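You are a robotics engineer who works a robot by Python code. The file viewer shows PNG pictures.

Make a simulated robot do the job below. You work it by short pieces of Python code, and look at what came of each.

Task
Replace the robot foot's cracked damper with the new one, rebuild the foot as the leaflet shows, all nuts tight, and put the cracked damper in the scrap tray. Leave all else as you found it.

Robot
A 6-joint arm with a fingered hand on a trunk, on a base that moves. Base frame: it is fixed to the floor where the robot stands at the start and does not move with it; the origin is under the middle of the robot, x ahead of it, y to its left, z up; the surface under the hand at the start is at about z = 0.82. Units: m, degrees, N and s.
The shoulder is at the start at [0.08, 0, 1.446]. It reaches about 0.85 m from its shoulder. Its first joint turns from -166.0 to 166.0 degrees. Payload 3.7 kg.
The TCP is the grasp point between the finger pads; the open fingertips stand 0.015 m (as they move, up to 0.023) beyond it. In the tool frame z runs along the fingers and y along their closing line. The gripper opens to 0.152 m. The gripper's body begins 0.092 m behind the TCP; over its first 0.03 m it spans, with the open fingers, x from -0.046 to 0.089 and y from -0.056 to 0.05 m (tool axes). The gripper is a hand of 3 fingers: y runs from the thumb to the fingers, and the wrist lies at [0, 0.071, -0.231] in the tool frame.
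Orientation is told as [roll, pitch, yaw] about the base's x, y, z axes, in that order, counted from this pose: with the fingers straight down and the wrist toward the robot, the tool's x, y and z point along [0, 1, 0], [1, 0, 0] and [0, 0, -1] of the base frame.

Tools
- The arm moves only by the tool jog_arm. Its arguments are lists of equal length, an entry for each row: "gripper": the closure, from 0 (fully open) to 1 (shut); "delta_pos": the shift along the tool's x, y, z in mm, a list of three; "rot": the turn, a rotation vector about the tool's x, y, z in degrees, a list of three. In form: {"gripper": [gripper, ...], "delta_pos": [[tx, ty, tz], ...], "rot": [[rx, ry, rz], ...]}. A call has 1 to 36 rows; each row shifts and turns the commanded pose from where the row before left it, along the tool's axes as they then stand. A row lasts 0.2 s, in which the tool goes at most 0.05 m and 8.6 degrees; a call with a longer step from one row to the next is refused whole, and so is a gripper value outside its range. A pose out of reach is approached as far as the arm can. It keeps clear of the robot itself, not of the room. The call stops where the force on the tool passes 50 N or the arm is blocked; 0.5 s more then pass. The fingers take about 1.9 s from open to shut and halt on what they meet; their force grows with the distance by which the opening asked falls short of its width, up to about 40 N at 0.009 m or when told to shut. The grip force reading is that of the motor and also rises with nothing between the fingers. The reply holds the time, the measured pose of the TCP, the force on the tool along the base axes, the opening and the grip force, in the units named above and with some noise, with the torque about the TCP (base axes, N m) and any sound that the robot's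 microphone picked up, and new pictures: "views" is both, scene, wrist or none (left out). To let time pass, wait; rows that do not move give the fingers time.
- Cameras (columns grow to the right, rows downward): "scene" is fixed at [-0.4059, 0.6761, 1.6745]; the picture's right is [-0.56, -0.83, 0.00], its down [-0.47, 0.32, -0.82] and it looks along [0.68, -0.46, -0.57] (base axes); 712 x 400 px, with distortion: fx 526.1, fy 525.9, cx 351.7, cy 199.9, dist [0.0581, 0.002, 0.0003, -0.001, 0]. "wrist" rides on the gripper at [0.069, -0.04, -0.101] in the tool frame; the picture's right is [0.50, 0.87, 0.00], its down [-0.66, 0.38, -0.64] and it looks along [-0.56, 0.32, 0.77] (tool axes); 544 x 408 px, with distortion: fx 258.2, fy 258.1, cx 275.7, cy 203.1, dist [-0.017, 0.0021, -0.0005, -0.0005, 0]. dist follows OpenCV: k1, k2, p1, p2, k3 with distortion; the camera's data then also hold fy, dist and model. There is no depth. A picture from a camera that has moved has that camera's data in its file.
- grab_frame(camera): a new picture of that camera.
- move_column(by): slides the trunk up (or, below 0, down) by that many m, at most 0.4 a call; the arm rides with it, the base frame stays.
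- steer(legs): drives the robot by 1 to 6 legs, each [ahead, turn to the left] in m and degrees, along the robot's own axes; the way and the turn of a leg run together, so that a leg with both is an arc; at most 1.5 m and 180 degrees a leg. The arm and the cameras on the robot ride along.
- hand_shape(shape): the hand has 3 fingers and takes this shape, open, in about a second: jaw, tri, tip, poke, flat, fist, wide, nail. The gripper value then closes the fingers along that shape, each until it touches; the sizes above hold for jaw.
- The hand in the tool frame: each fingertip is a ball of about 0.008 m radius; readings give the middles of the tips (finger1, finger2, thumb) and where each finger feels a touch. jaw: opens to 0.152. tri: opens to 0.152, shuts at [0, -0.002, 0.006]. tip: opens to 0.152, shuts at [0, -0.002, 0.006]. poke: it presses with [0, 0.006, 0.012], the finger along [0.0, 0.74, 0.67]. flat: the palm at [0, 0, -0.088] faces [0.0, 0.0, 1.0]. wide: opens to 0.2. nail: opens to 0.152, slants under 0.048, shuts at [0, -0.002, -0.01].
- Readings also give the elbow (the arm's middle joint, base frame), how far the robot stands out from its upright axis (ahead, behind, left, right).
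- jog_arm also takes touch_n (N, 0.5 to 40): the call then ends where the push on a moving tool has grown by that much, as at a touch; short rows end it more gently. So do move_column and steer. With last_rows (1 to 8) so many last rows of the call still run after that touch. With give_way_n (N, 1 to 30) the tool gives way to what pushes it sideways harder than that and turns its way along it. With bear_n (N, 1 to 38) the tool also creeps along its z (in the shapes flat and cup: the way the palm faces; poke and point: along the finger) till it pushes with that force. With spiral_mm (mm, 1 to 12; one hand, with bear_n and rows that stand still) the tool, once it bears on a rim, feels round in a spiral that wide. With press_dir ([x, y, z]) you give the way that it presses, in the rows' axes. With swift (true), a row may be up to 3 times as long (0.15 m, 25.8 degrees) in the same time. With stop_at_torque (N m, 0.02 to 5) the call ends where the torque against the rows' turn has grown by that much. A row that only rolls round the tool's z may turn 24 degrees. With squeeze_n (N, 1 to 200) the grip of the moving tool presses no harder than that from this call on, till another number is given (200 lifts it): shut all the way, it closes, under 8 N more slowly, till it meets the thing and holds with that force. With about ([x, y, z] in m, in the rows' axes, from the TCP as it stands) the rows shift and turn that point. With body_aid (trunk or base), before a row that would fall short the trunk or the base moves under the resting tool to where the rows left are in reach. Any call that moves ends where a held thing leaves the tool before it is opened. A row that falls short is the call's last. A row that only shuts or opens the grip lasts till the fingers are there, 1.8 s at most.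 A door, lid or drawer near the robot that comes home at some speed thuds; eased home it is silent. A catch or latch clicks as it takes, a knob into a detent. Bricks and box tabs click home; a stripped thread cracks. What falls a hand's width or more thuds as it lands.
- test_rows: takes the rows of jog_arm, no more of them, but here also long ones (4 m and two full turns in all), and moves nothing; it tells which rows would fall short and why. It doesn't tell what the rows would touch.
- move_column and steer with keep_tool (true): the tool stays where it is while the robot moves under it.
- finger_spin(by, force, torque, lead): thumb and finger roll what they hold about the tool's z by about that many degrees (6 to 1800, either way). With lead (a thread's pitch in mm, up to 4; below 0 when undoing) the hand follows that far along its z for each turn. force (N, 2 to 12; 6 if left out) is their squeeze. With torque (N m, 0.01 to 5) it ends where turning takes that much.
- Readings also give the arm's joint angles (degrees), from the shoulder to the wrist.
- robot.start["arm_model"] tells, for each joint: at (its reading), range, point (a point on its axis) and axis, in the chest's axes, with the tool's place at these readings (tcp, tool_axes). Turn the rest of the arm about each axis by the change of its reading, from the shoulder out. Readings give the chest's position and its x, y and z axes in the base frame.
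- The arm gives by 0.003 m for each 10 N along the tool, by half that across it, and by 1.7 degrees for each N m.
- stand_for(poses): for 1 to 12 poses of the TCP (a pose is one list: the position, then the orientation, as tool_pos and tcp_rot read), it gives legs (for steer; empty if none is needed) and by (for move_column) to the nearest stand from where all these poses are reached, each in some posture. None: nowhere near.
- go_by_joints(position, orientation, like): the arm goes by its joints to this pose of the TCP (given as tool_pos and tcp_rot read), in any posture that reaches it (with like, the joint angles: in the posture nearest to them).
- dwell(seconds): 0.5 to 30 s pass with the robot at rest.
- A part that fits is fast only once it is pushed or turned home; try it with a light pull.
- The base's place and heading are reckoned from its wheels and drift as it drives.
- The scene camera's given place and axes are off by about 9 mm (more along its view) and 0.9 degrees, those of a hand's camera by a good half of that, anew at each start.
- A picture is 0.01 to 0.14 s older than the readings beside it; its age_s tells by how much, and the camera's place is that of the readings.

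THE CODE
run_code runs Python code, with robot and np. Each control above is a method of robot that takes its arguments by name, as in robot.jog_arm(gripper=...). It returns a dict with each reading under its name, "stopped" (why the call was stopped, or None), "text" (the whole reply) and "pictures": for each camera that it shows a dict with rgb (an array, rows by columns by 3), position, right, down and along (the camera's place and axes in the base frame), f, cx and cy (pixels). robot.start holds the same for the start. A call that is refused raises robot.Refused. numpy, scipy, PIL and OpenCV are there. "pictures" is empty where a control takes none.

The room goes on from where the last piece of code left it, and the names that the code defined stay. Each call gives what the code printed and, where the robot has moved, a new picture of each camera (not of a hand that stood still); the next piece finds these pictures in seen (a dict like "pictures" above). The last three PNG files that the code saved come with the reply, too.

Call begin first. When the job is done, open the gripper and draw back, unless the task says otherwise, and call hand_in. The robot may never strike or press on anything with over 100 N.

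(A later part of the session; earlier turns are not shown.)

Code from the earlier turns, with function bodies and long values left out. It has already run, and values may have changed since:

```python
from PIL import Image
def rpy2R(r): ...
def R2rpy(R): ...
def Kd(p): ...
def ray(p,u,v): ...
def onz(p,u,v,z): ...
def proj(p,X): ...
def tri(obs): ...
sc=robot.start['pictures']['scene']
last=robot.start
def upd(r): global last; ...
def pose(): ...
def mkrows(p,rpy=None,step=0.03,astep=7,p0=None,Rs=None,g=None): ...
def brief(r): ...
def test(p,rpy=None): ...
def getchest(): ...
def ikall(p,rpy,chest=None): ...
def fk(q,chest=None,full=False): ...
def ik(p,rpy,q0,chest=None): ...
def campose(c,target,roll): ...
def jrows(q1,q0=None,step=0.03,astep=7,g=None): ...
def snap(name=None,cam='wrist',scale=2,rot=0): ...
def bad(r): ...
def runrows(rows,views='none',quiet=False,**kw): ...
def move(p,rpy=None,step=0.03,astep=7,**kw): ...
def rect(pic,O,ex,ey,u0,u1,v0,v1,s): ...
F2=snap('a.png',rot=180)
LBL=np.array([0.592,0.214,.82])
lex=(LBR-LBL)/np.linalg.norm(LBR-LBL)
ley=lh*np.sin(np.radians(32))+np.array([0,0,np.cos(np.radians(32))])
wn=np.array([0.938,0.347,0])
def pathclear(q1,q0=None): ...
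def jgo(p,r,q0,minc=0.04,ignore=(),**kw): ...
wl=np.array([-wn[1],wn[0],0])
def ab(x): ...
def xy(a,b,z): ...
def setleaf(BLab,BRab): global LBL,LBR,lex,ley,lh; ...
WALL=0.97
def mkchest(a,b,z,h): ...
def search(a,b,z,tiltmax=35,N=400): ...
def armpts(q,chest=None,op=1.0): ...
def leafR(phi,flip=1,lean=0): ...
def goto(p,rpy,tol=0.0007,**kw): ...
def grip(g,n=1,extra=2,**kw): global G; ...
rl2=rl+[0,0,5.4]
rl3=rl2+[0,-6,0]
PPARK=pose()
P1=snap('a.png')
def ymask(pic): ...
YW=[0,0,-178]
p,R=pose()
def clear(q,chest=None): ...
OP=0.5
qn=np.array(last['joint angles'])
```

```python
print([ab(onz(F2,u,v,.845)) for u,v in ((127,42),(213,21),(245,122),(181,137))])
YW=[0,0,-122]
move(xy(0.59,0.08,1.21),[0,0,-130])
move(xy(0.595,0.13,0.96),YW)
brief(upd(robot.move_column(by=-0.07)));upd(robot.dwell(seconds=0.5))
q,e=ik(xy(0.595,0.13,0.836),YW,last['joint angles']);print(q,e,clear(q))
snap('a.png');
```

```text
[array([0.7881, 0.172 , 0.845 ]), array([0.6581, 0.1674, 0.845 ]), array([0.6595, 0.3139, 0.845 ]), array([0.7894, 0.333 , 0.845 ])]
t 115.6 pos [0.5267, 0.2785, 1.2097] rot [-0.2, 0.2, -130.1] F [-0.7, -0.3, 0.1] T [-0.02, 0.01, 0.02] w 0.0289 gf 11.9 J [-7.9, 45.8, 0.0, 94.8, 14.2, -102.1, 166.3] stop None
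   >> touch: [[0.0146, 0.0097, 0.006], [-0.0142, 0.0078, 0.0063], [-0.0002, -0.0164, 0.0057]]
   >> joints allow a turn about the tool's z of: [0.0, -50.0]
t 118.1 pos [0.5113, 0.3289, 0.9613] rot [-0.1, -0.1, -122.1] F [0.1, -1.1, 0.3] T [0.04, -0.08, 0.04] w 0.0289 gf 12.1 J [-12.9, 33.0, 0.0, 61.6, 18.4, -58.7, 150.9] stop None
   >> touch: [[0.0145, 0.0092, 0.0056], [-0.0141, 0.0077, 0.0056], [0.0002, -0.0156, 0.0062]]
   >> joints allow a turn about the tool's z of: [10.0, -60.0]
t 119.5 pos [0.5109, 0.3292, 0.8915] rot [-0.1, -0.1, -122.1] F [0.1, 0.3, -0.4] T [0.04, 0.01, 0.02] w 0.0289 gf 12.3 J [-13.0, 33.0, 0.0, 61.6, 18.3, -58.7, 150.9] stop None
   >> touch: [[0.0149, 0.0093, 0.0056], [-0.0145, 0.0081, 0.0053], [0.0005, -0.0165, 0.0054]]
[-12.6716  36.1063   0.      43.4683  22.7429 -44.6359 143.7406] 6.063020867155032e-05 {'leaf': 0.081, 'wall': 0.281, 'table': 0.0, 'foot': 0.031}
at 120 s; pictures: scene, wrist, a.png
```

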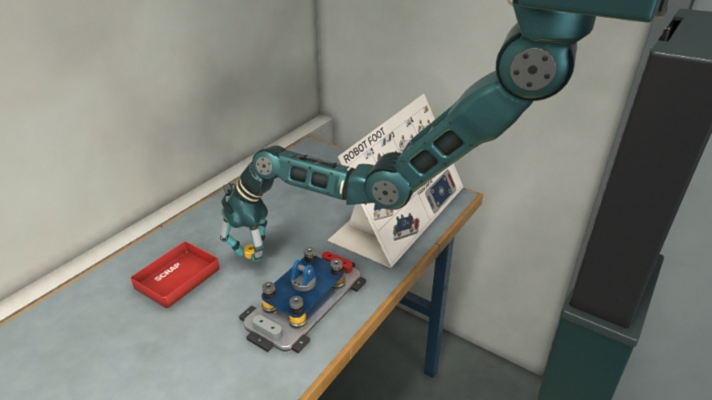

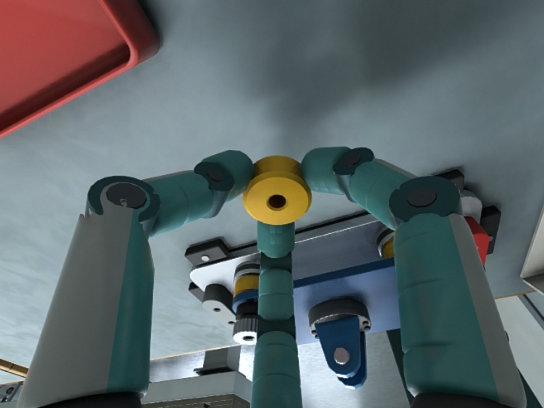

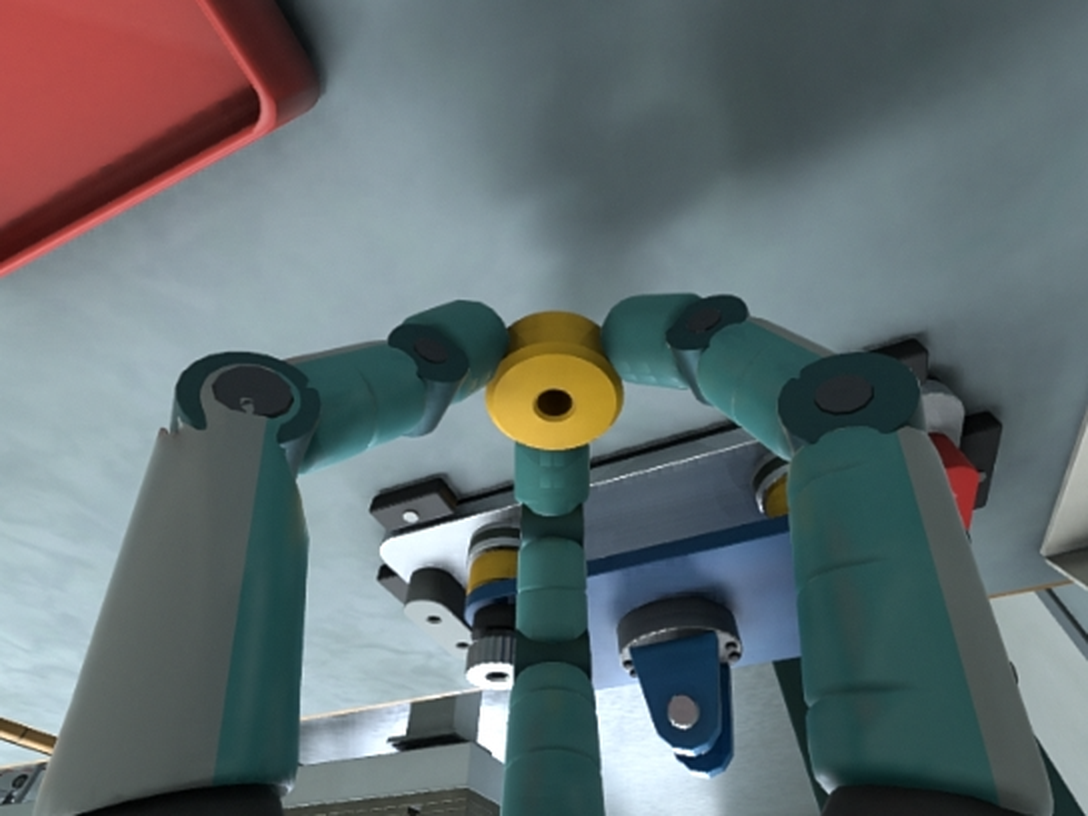

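```python
move(xy(0.595,0.13,0.845),YW,step=0.012)
move(xy(0.595,0.13,0.832),YW,step=0.0015,touch_n=3)
NEWD=pose()[0]
grip(0.6,1,2)
move(xy(0.595,0.13,0.90),YW,step=0.015)
N1=snap('a.png')
brief(upd(robot.move_column(by=0.07)))
move(xy(0.59,0.08,1.21),[0,0,-130])
```

```text
t 121.5 pos [0.5135, 0.3262, 0.844] rot [0.3, -0.2, -122.0] F [0.4, -0.7, 0.0] T [-0.02, -0.02, -0.01] w 0.0289 gf 12.0 J [-12.8, 34.9, 0.0, 47.9, 21.0, -47.6, 145.7] stop None
   >> touch: [[0.0155, 0.0085, 0.0063], [-0.0138, 0.0083, 0.0052], [-0.0005, -0.0157, 0.0066]]
   >> joints allow a turn about the tool's z of: [10.0, -30.0]
t 123.8 pos [0.5128, 0.3289, 0.8357] rot [-0.1, -0.1, -122.1] F [-0.4, 0.1, 2.3] T [-0.06, -0.04, -0.01] w 0.0292 gf 12.2 J [-12.9, 36.5, 0.0, 42.6, 22.7, -44.2, 144.1] stop None
   >> touch: [[0.0154, 0.0088, 0.0055], [-0.0149, 0.0081, 0.0065], [0.0005, -0.0162, 0.0059]]
   >> joints allow a turn about the tool's z of: [10.0, -30.0]
t 126.3 pos [0.513, 0.3299, 0.8353] rot [-0.1, 0.0, -122.1] F [-1.1, 0.0, 3.8] T [-0.01, 0.02, 0.01] w 0.0606 gf 0.1 J [-12.9, 36.6, 0.0, 42.4, 22.8, -44.0, 143.9] stop None
   >> mean force: [-0.27, -0.34, 2.73]
   >> touch: [[0.0335, 0.0187, 0.0147], [-0.0335, 0.0197, 0.0162], [0.0007, -0.042, 0.0159]]
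   >> joints allow a turn about the tool's z of: [10.0, -30.0]
t 127.8 pos [0.5117, 0.3279, 0.8987] rot [0.0, 0.1, -121.7] F [-0.3, 0.3, -0.7] T [0.0, 0.01, -0.02] w 0.0597 gf 0.0 J [-12.8, 33.1, 0.0, 62.8, 18.4, -60.0, 150.8] stop None
   >> joints allow a turn about the tool's z of: [10.0, -60.0]
t 129.1 pos [0.5124, 0.3278, 0.9674] rot [0.0, 0.1, -121.7] F [0.3, 0.0, 1.0] T [-0.03, 0.02, -0.01] w 0.0597 gf 0.0 J [-12.7, 33.1, 0.0, 63.1, 18.4, -60.2, 150.9] stop None
t 131.4 pos [0.5256, 0.2802, 1.2113] rot [0.1, -0.2, -129.9] F [0.0, 0.2, 0.6] T [-0.04, 0.01, 0.01] w 0.0597 gf 0.1 J [-8.2, 46.4, 0.0, 94.4, 14.0, -102.6, 166.2] stop None
   >> joints allow a turn about the tool's z of: [0.0, -50.0]
at 131 s; pictures: scene, wrist, a.png
```

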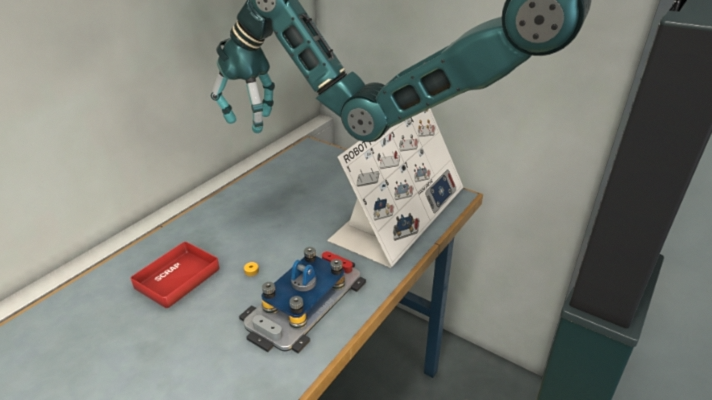

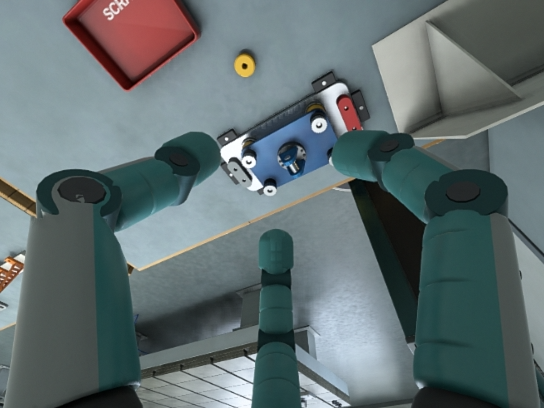

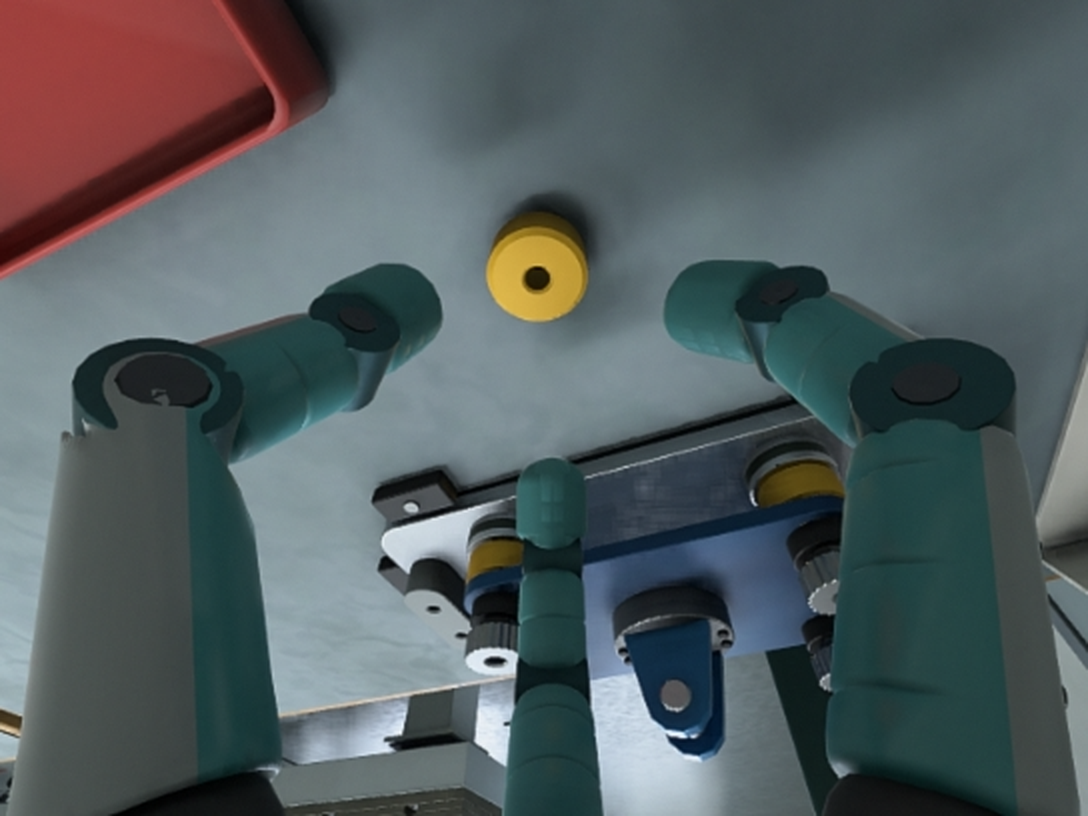

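```python
move(xy(0.53,-0.27,1.21),[0,0,-160])
move(xy(0.52,-0.275,1.20),rl2)
goto(PPARK[0]+ley*0.08,rl2)
P2=snap('a.png')
for pic,pts in ((P1,((321,2),(240,200),(148,400))),):
    for u,v in pts: print(ab(onz(pic,u,v,1.085)))
```

```text
t 134.3 pos [0.5894, -0.0696, 1.2097] rot [-0.1, 0.1, -160.2] F [-0.2, -0.6, -0.5] T [-0.01, 0.0, 0.02] w 0.0595 gf 0.0 J [32.9, 45.6, 0.0, 95.7, 21.0, -104.9, 159.8] stop None
   >> joints allow a turn about the tool's z of: [10.0, -40.0]
t 136.1 pos [0.5852, -0.077, 1.2008] rot [34.9, -30.0, -159.5] F [0.2, -0.2, 0.4] T [0.0, 0.01, 0.0] w 0.0595 gf 0.1 J [14.2, 46.7, 0.0, 82.1, -22.3, -105.8, 134.5] stop None
   >> joints allow a turn about the tool's z of: [40.0, -20.0]
t 138.6 pos [0.5642, -0.0793, 1.1347] rot [34.9, -30.1, -159.6] F [-0.4, 0.5, 0.6] T [0.02, 0.01, 0.01] w 0.0595 gf 0.1 J [14.3, 38.1, 0.0, 84.0, -21.8, -99.7, 136.9] stop None
   >> joints allow a turn about the tool's z of: [40.0, -30.0]
[ 0.4785 -0.4225  1.085 ]
[ 0.4715 -0.2567  1.085 ]
[ 0.4747 -0.0782  1.085 ]
at 139 s; pictures: scene, wrist, a.png
```

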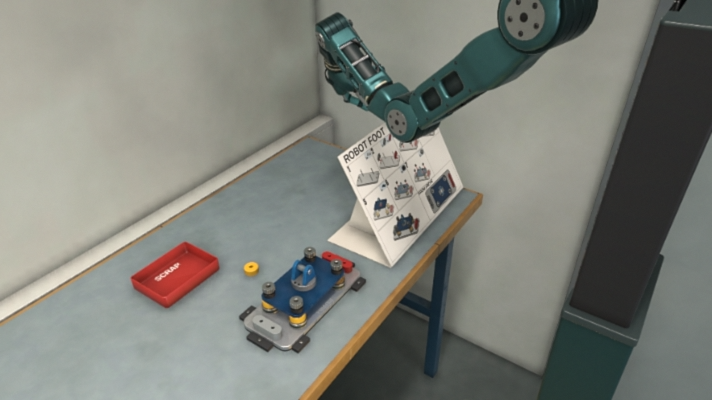

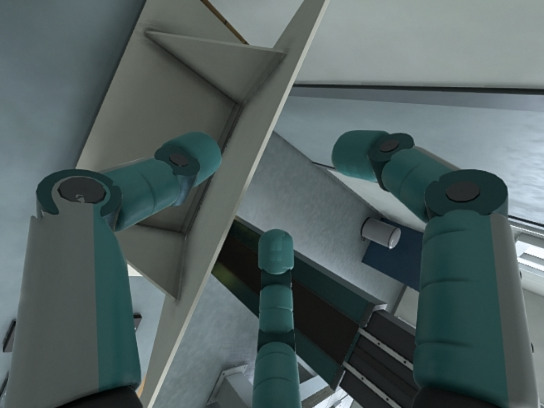

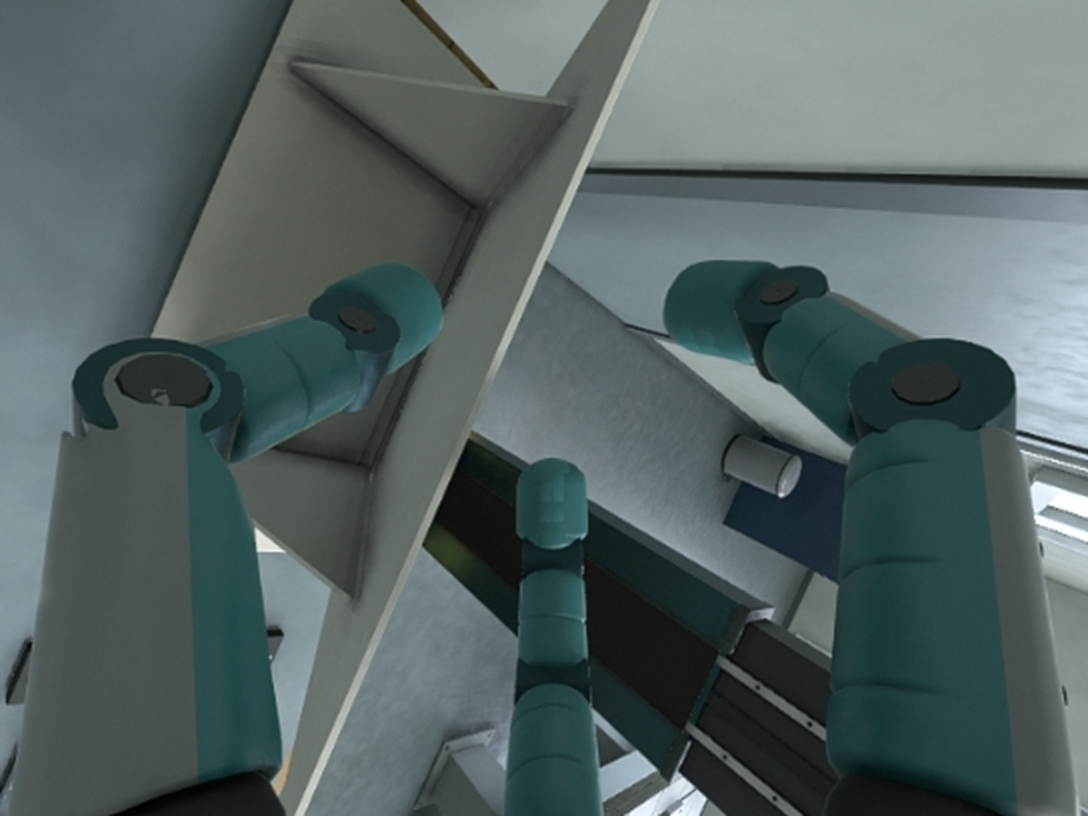

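```python
for u,v in ((328,2),(245,190),(152,400)): print(ab(onz(P2,u,v,1.085)))
goto(PPARK[0]+ley*0.02,rl3,step=0.012,touch_n=3)
goto(PPARK[0],rl3,step=0.006,touch_n=3)
grip(0.85,3);grip(1.0,3,squeeze_n=35)
PG2=pose()
move(PG2[0]+[0,0,0.045],rl3,step=0.005)
r=upd(robot.dwell(seconds=1));print(r['force'])
snap('a.png');snap('b.png',cam='scene');
```

```text
[ 0.4786 -0.4077  1.085 ]
[ 0.4772 -0.2657  1.085 ]
[ 0.4763 -0.1002  1.085 ]
t 143.3 pos [0.5373, -0.0896, 1.0853] rot [35.2, -35.5, -159.6] F [0.9, 0.2, 0.1] T [-0.01, -0.01, 0.01] w 0.0595 gf 0.1 J [14.6, 33.1, 0.0, 80.9, -22.8, -96.8, 137.2] stop None
   >> joints allow a turn about the tool's z of: [30.0, -40.0]
t 146.8 pos [0.5286, -0.0939, 1.0682] rot [35.0, -35.8, -159.6] F [0.3, -0.4, -0.6] T [-0.01, -0.02, 0.02] w 0.0595 gf 0.1 J [15.1, 30.9, 0.0, 80.9, -22.7, -94.9, 137.5] stop None
   >> joints allow a turn about the tool's z of: [30.0, -50.0]
t 149.3 pos [0.5287, -0.0939, 1.0682] rot [35.0, -35.8, -159.6] F [0.5, -0.9, 0.4] T [-0.02, 0.02, -0.02] w 0.0224 gf 0.0 J [15.1, 30.9, 0.0, 80.9, -22.7, -94.9, 137.5] stop None
   >> mean force: [0.01, 0.01, 0.02]
   >> joints allow a turn about the tool's z of: [30.0, -50.0]
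t 150.9 pos [0.5286, -0.0943, 1.0679] rot [35.3, -36.1, -159.8] F [0.4, 0.2, 0.2] T [0.06, -0.06, -0.01] w 0.0165 gf 34.9 J [15.0, 30.9, 0.0, 80.7, -23.0, -94.8, 137.5] stop None
   >> mean force: [0.2, -0.06, 0.07]
   >> touch: [-, -, [0.0001, -0.0055, 0.0032]]
   >> joints allow a turn about the tool's z of: [30.0, -50.0]
t 153.1 pos [0.5287, -0.0956, 1.111] rot [34.8, -36.1, -159.4] F [-1.0, 0.7, -2.3] T [0.06, -0.08, 0.03] w 0.0165 gf 35.0 J [15.2, 33.4, 0.0, 86.7, -23.0, -102.7, 134.1] stop None
   >> touch: [[0.0028, 0.0002, 0.0008], -, [-0.0002, -0.0064, 0.0031]]
   >> joints allow a turn about the tool's z of: [40.0, -30.0]
[0.1, 0.4, -2.2]
at 154 s; pictures: scene, wrist, a.png, b.png
```

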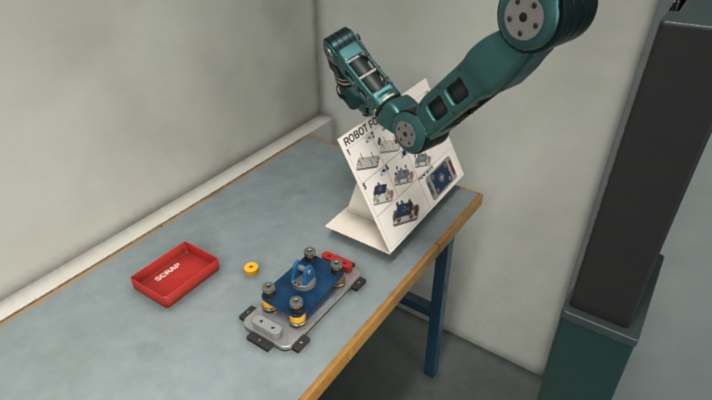

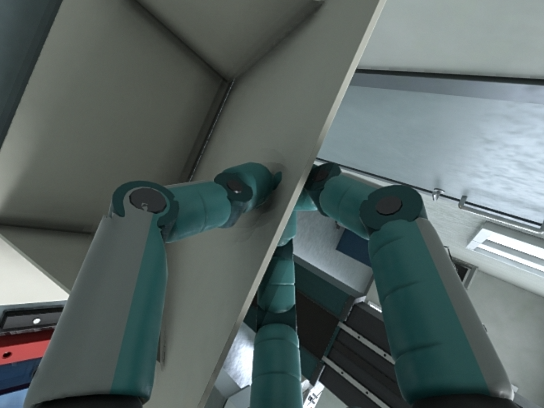

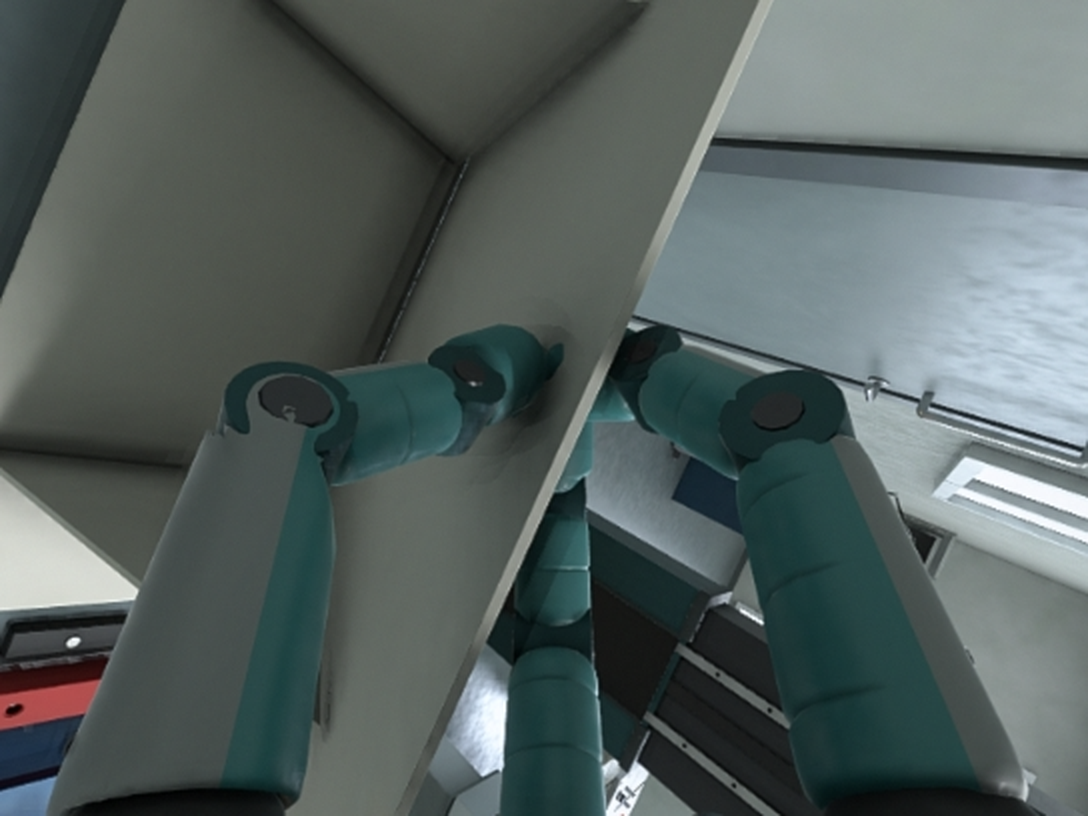

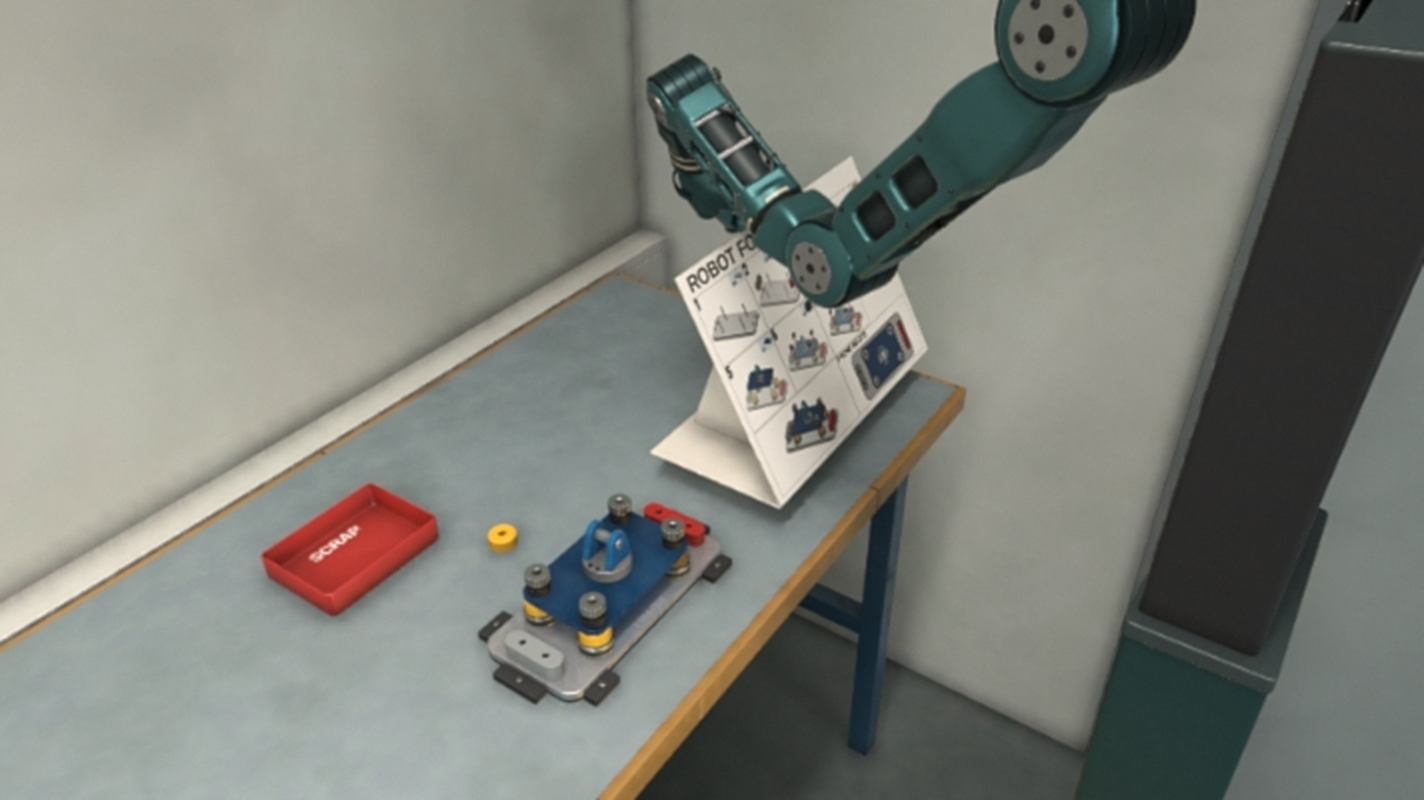

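```python
brief(upd(robot.steer(legs=[[0.22,0]])));upd(robot.dwell(seconds=1.5));print(last['robot x, y, heading'],ab(pose()[0]))
rl4=np.array([35,-36.5,-167.3])
move([0.741,0.029,1.10],rl4,step=0.008,astep=1.5)
move([0.741,0.029,1.073],rl4,step=0.004,touch_n=3)
s7=snap(cam='scene')
a=sc['rgb'][70:250,220:400];b=s7['rgb'][70:250,220:400]
Image.fromarray(np.hstack([a,b])).resize((1800,900),Image.LANCZOS).save('b.png')
```

```text
t 156.4 pos [0.7292, -0.0215, 1.1114] rot [34.8, -36.1, -159.5] F [0.6, -0.2, -2.7] T [0.0, -0.1, 0.0] w 0.0162 gf 35.3 J [15.2, 33.4, 0.0, 86.6, -23.0, -102.6, 134.1] stop None
   >> touch: [[0.0025, 0.0015, 0.0003], -, [0.0001, -0.0058, 0.0027]]
[0.201, 0.0517, 20.2] [ 0.6772 -0.2747  1.1116]
t 159.6 pos [0.7391, 0.0308, 1.0998] rot [35.1, -36.4, -167.2] F [-0.3, 0.7, -3.0] T [0.04, -0.15, -0.03] w 0.0162 gf 34.6 J [9.6, 39.1, 0.0, 73.0, -26.2, -100.5, 148.3] stop None
   >> touch: [-, -, [-0.0002, -0.0065, 0.004]]
   >> joints allow a turn about the tool's z of: [20.0, -40.0]
t 161.4 pos [0.7422, 0.0284, 1.0719] rot [35.0, -36.4, -167.2] F [-0.7, -0.2, -3.5] T [0.02, -0.11, 0.0] w 0.0162 gf 35.5 J [10.0, 38.3, 0.0, 68.4, -25.8, -95.6, 150.3] stop None
   >> touch: [-, -, [-0.0007, -0.0064, 0.0028]]
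   >> joints allow a turn about the tool's z of: [20.0, -70.0]
at 161 s; pictures: scene, wrist, b.png
```

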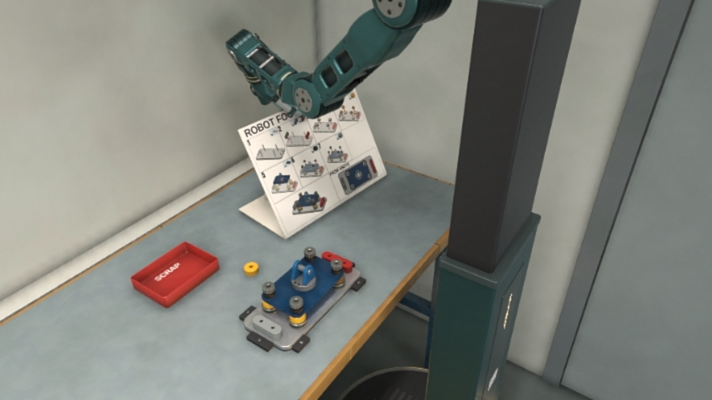

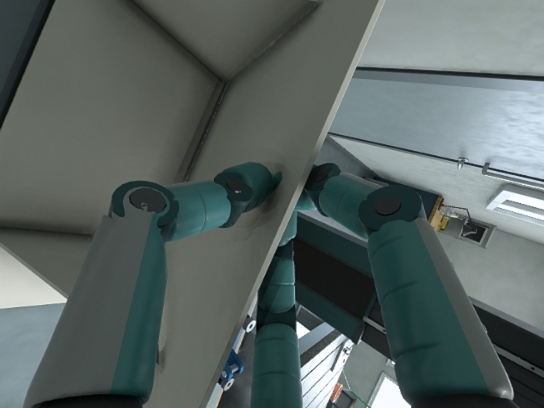

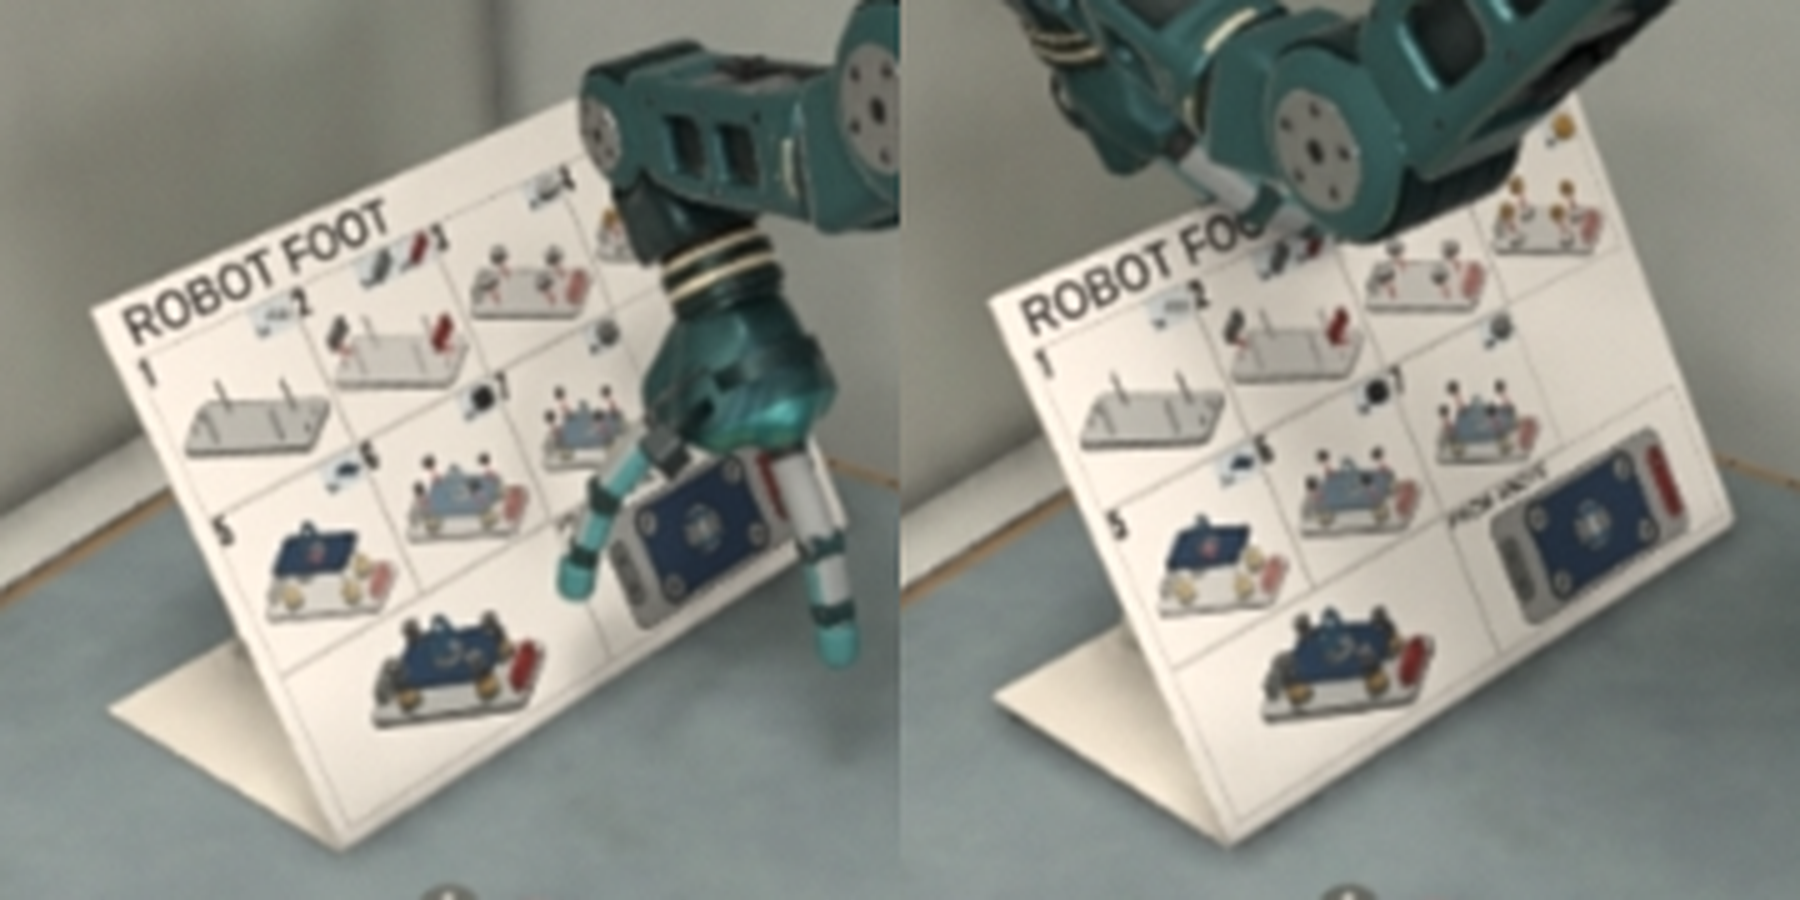

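```python
move([0.740,0.027,1.0645],rl4,step=0.0015,touch_n=4)
PL=pose()
grip(0.9,3);grip(0.6,3)
setleaf((0.597,0.002),(0.545,-0.424));ln=np.cross(lex,ley)
move(PL[0]+ley*0.11,[35,-30,-167.3],step=0.015)
s7=snap(cam='scene')
a=sc['rgb'][70:250,220:400];b=s7['rgb'][70:250,220:400]
Image.fromarray(np.hstack([a,b])).resize((1800,900),Image.LANCZOS).save('b.png')
```

```text
t 162.9 pos [0.7394, 0.0269, 1.0663] rot [34.9, -36.9, -167.5] F [1.0, -0.6, -1.5] T [-0.03, -0.08, -0.03] w 0.0162 gf 34.5 J [10.1, 38.1, 0.0, 67.3, -25.8, -95.0, 151.0] stop None
   >> touch: [-, -, [-0.0004, -0.0057, 0.0036]]
   >> joints allow a turn about the tool's z of: [20.0, -70.0]
t 164.4 pos [0.7391, 0.0273, 1.0667] rot [34.9, -36.9, -167.5] F [1.0, 1.1, 2.2] T [-0.01, -0.02, 0.0] w 0.0161 gf 0.0 J [10.1, 38.0, 0.0, 67.5, -25.8, -95.1, 150.9] stop None
   >> mean force: [0.56, 0.93, 0.78]
   >> touch: [[0.0039, 0.0002, 0.0019], -, [-0.0005, -0.0064, 0.0044]]
   >> joints allow a turn about the tool's z of: [20.0, -70.0]
t 166.6 pos [0.7389, 0.0269, 1.0666] rot [34.9, -36.9, -167.5] F [0.6, 0.8, -1.2] T [-0.01, -0.02, 0.01] w 0.0619 gf 0.0 J [10.1, 37.9, 0.0, 67.4, -25.8, -95.0, 150.9] stop None
   >> mean force: [0.06, 0.15, 0.36]
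   >> joints allow a turn about the tool's z of: [20.0, -70.0]
t 168.6 pos [0.7922, 0.0394, 1.1613] rot [35.0, -30.1, -167.3] F [-0.3, 0.8, -0.4] T [-0.02, -0.02, 0.01] w 0.0619 gf 0.0 J [9.8, 48.8, 0.0, 68.1, -25.8, -99.1, 148.8] stop None
   >> joints allow a turn about the tool's z of: [20.0, -70.0]
at 169 s; pictures: scene, wrist, b.png
```

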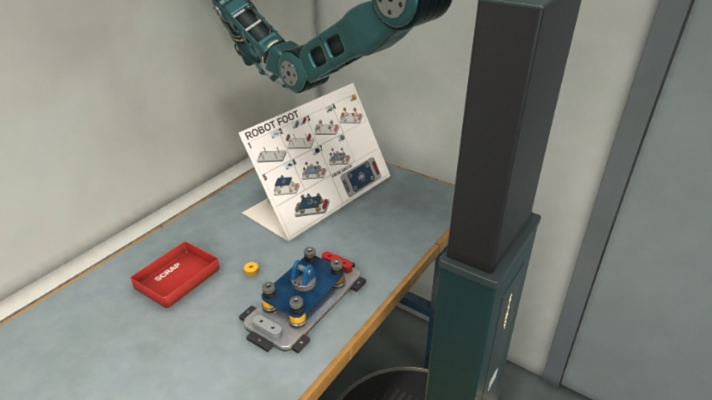

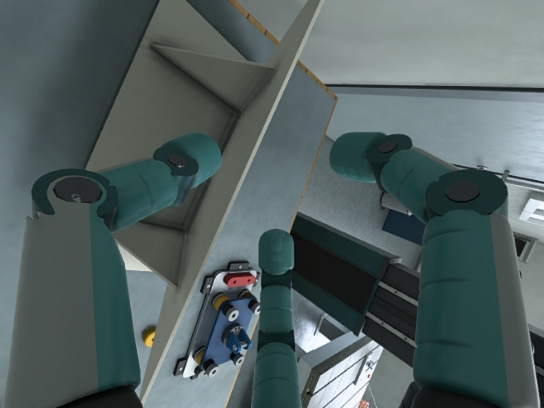

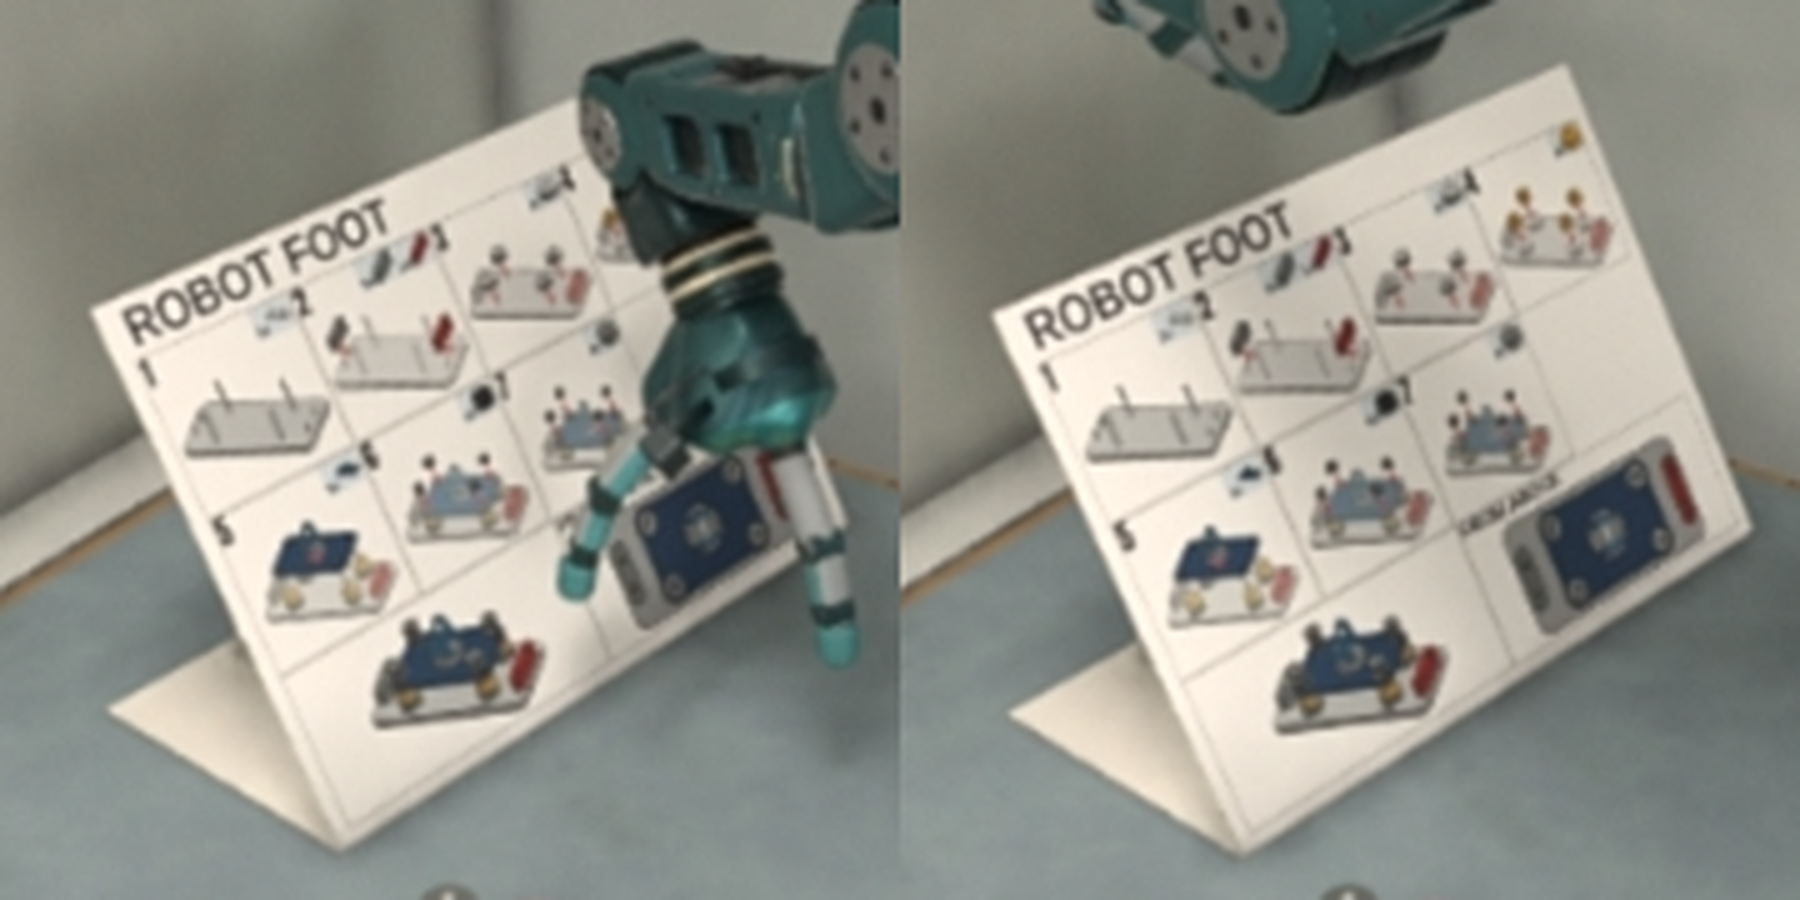

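```python
pts=dict(n3=(0.392,0.06,0.88),n4=(0.466,0.06,0.88),n2=(0.392,0.205,0.88),n1=(0.466,0.205,0.88),L=(0.42,0.40,0.836),Rr=(0.42,-0.15,0.836),new=(0.595,0.13,0.836),tray=(0.70,0.23,0.85))
for a,z in ((-0.02,1.45),(0.03,1.45),(0.03,1.40),(-0.05,1.40)):
    ch=mkchest(a,-0.02,z,20.3);print(a,z)
    for n,x in pts.items():
        ok=[];q=np.array([0,20,0,80,20,-70,140.])
        for yaw in range(-170,21,10):
            qq,e=ik(xy(*x),[0,0,yaw],q,ch)
            if e<1e-3: ok.append(yaw);q=qq
        qq,e=ik(xy(*x),[0,0,-90],[0,20,0,80,20,-70,140.],ch)
        print('  ',n,(ok[0],ok[-1]) if ok else None,np.round(qq))
```

```text
-0.02 1.45
   n3 (-140, -40) [ -3.   1.   0.  96.  37. -82. 113.]
   n4 (-140, -10) [ -2.  14.   0.  80.  37. -79. 110.]
   n2 (-120, 0) [-27.   8.   0.  88.  28. -67. 133.]
   n1 (-120, -20) [-23.  20.   0.  71.  31. -65. 126.]
   L None [-47.  53.   0.   2.  42. -16. 121.]
   Rr (-170, 20) [ 30.  17.   0.  66.  39. -91.  78.]
   new None [ -9.  40.   0.  31.  37. -55. 104.]
   tray None [-17.  46.   0.  31.  23. -52. 124.]
0.03 1.45
   n3 (-130, -40) [ -3.  -7.   0. 105.  37. -82. 113.]
   n4 (-140, -30) [ -2.   6.   0.  91.  37. -81. 112.]
   n2 (-110, -10) [-32.   1.   0.  97.  26. -67. 138.]
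   n1 (-120, 20) [-26.  12.   0.  83.  29. -67. 131.]
   L (-100, -70) [-51.  34.   0.  37.  21. -34. 147.]
   Rr (-170, -50) [ 35.   9.   0.  77.  39. -96.  77.]
   new (-130, -90) [-10.  41.   0.  23.  46. -51.  95.]
   tray None [-18.  45.   0.  31.  26. -51. 122.]
0.03 1.4
   n3 (-130, -60) [ -3.  -6.   0. 115.  36. -91. 120.]
   n4 (-140, -50) [ -2.   6.   0. 101.  36. -90. 118.]
   n2 (-110, -20) [-32.   1.   0. 107.  24. -77. 143.]
   n1 (-120, -20) [-26.  12.   0.  93.  27. -76. 136.]
   L (-100, -40) [-51.  29.   0.  57.  16. -49. 155.]
   Rr (-170, -80) [  35.    8.    0.   89.   40. -105.   84.]
   new (-130, -60) [-10.  32.   0.  51.  37. -66. 110.]
   tray None [-18.  48.   0.  31.  29. -55. 121.]
-0.05 1.4
   n3 (-140, -50) [ -2.   7.   0. 100.  36. -90. 118.]
   n4 (-140, -30) [ -2.  20.   0.  82.  37. -85. 115.]
   n2 (-120, -20) [-25.  13.   0.  92.  28. -76. 136.]
   n1 (-120, -10) [-21.  25.   0.  73.  30. -72. 129.]
   L (-100, -100) [-44.  51.   0.  13.  32. -31. 131.]
   Rr (-170, -50) [ 28.  20.   0.  72.  40. -97.  85.]
   new None [ -9.  45.   0.  31.  36. -59. 107.]
   tray None [-16.  51.   0.  31.  24. -56. 124.]
at 169 s; pictures: none, as the robot has not moved
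```

```python
p,R=pose()
move(p+[0,0,0.04]-wn*0.01,[35,-30,-167.3]);print(clear(np.array(last['joint angles'])))
brief(upd(robot.steer(legs=[[-0.177,0]])));upd(robot.dwell(seconds=1.5));print(last['robot x, y, heading'],ab(getchest()[0]))
G=0.0;OP=1.0
jgo(xy(0.50,0.10,1.12),[0,0,-100],last['joint angles'])
brief(upd(robot.move_column(by=-0.04)))
goto(xy(0.46,0.135,0.99),[0,0,-100])
V=[snap('a.png')]
```

```text
t 169.5 pos [0.7827, 0.0378, 1.2012] rot [35.1, -29.9, -167.2] F [0.5, 0.2, 0.3] T [0.0, 0.02, 0.01] w 0.0619 gf 0.0 J [9.8, 50.2, 0.0, 74.7, -26.6, -106.2, 145.2] stop None
   >> joints allow a turn about the tool's z of: [30.0, -20.0]
{'leaf': 0.088, 'wall': 0.104, 'table': 0.347, 'foot': 0.303}
t 171.2 pos [0.6212, -0.0251, 1.2007] rot [35.1, -29.9, -167.3] F [0.7, 0.1, -1.1] T [-0.03, 0.01, -0.07] w 0.0619 gf 0.1 J [9.8, 49.9, 0.0, 75.1, -26.7, -106.1, 145.2] stop None
[0.0337, -0.0101, 20.1] [ 0.0282 -0.0218  1.4707]
q [ -10.   23.    0.  117.   31. -109.  149.] {'leaf': 0.072, 'wall': 0.273, 'table': 0.271, 'foot': 0.173}
t 175.9 pos [0.4338, 0.2676, 1.1211] rot [0.0, -0.1, -99.9] F [-0.4, 0.1, 0.0] T [0.0, -0.02, 0.0] w 0.1523 gf 0.1 J [-9.8, 23.3, 0.0, 117.2, 31.5, -109.2, 148.9] stop None
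   >> joints allow a turn about the tool's z of: [30.0, -10.0]
t 177.0 pos [0.4338, 0.2672, 1.0812] rot [0.0, -0.1, -100.0] F [0.0, 0.1, -0.5] T [-0.01, -0.02, -0.03] w 0.1523 gf 0.1 J [-9.8, 23.2, 0.0, 117.3, 31.4, -109.2, 149.0] stop None
t 180.5 pos [0.3848, 0.2859, 0.9895] rot [0.0, 0.0, -100.1] F [0.2, 0.1, -0.2] T [-0.02, 0.03, 0.0] w 0.1523 gf 0.0 J [-16.9, 10.2, 0.0, 114.2, 26.0, -92.5, 145.7] stop None
   >> joints allow a turn about the tool's z of: [20.0, -40.0]
at 181 s; pictures: scene, wrist, a.png
```

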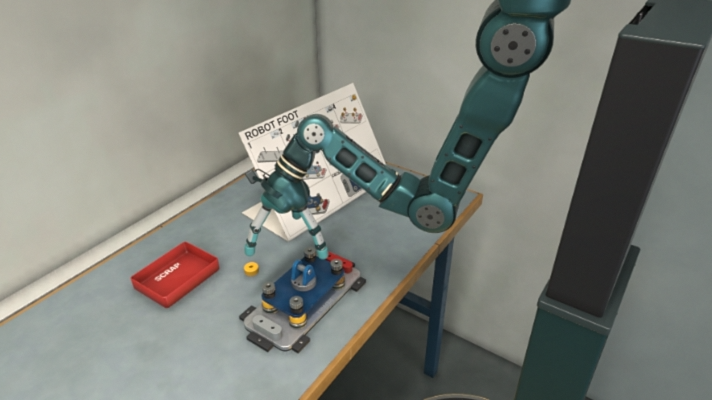

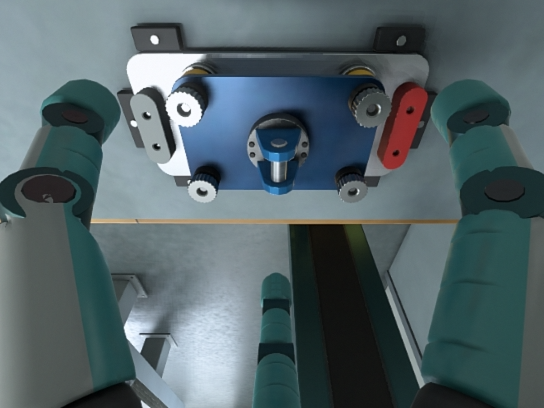

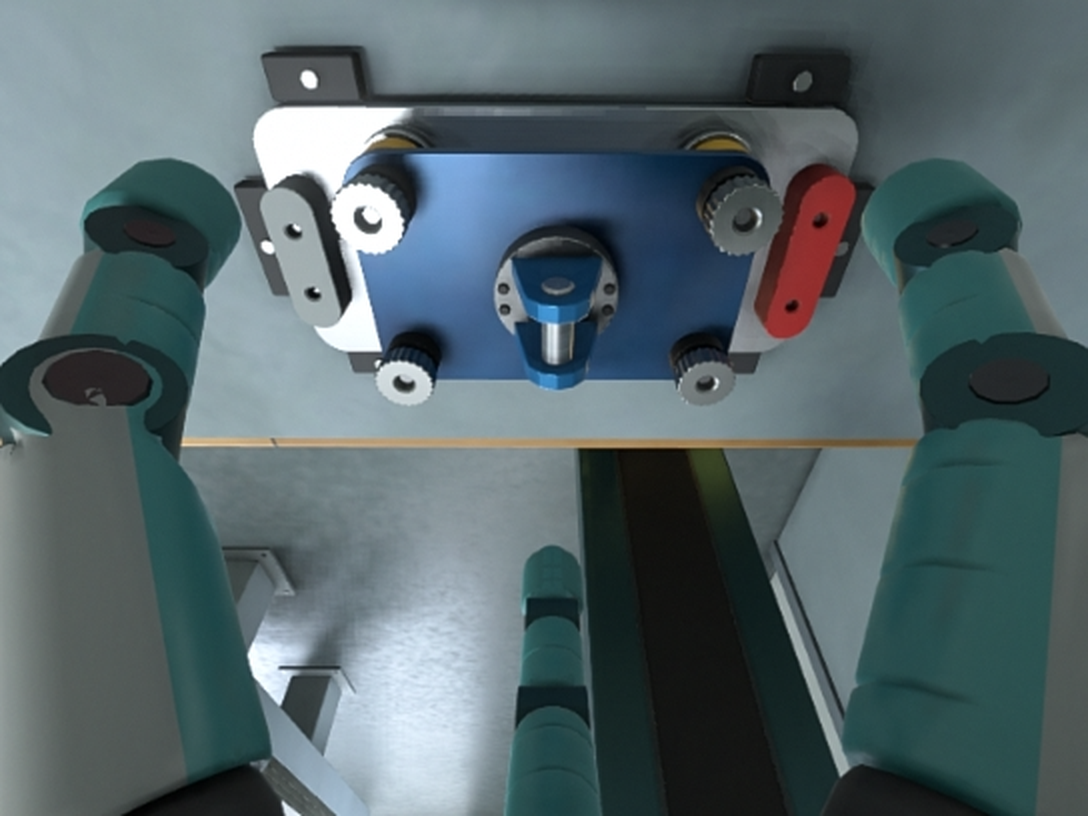

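```python
def still(t=0.6): return upd(robot.dwell(seconds=t))
VP=[]
for (a,b,z,y) in ((0.42,0.135,0.975,-100),(0.44,0.11,0.98,-125),(0.44,0.17,0.985,-60),(0.50,0.135,0.97,-100),(0.41,0.15,0.98,-65)):
    q,e=ik(xy(a,b,z),[0,0,y],last['joint angles'])
    if e>1e-3: print('skip',q);continue
    move(xy(a,b,z),[0,0,y]);still();V.append(snap())
def montage(pics,name,cols=3,scale=1):
    ims=[p['rgb'] if isinstance(p,dict) else p for p in pics]
    while len(ims)%cols: ims.append(np.zeros_like(ims[0]))
    im=Image.fromarray(np.vstack([np.hstack(ims[i:i+cols]) for i in range(0,len(ims),cols)]))
    if scale!=1: im=im.resize((int(im.width*scale),int(im.height*scale)),Image.LANCZOS)
    im.save(name)
montage(V,'a.png')
```

```text
t 181.4 pos [0.347, 0.273, 0.9757] rot [0.1, 0.1, -100.0] F [-0.3, -0.3, -0.3] T [-0.06, 0.0, 0.02] w 0.1523 gf 0.1 J [-19.1, 3.0, 0.0, 120.0, 24.8, -90.4, 146.8] stop None
   >> joints allow a turn about the tool's z of: [20.0, -50.0]
t 183.2 pos [0.3738, 0.2541, 0.9795] rot [0.0, 0.1, -125.2] F [-0.6, -0.2, -0.1] T [-0.01, 0.0, -0.01] w 0.1523 gf 0.2 J [-18.5, 2.7, 0.0, 121.5, 10.4, -85.4, 166.7] stop None
   >> joints allow a turn about the tool's z of: [0.0, -60.0]
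t 186.9 pos [0.3537, 0.3132, 0.9846] rot [-0.1, 0.1, -59.9] F [0.2, 0.5, 0.3] T [0.0, -0.01, 0.06] w 0.1523 gf 0.1 J [-19.7, 14.9, 0.0, 106.0, 41.8, -107.4, 117.7] stop None
   >> joints allow a turn about the tool's z of: [60.0, -10.0]
t 189.1 pos [0.4219, 0.2978, 0.9703] rot [-0.3, 0.0, -100.5] F [-0.5, -0.7, -0.4] T [-0.01, -0.04, -0.03] w 0.1523 gf 0.1 J [-14.9, 14.7, 0.0, 103.2, 27.0, -87.3, 141.8] stop None
   >> joints allow a turn about the tool's z of: [30.0, -50.0]
t 191.4 pos [0.3326, 0.2847, 0.979] rot [-0.2, -0.2, -64.7] F [-0.8, 0.2, 0.5] T [0.02, 0.04, 0.02] w 0.1523 gf 0.0 J [-18.7, 8.7, 0.0, 113.7, 40.6, -106.7, 121.2] stop None
   >> joints allow a turn about the tool's z of: [50.0, -10.0]
at 192 s; pictures: scene, wrist, a.png
```

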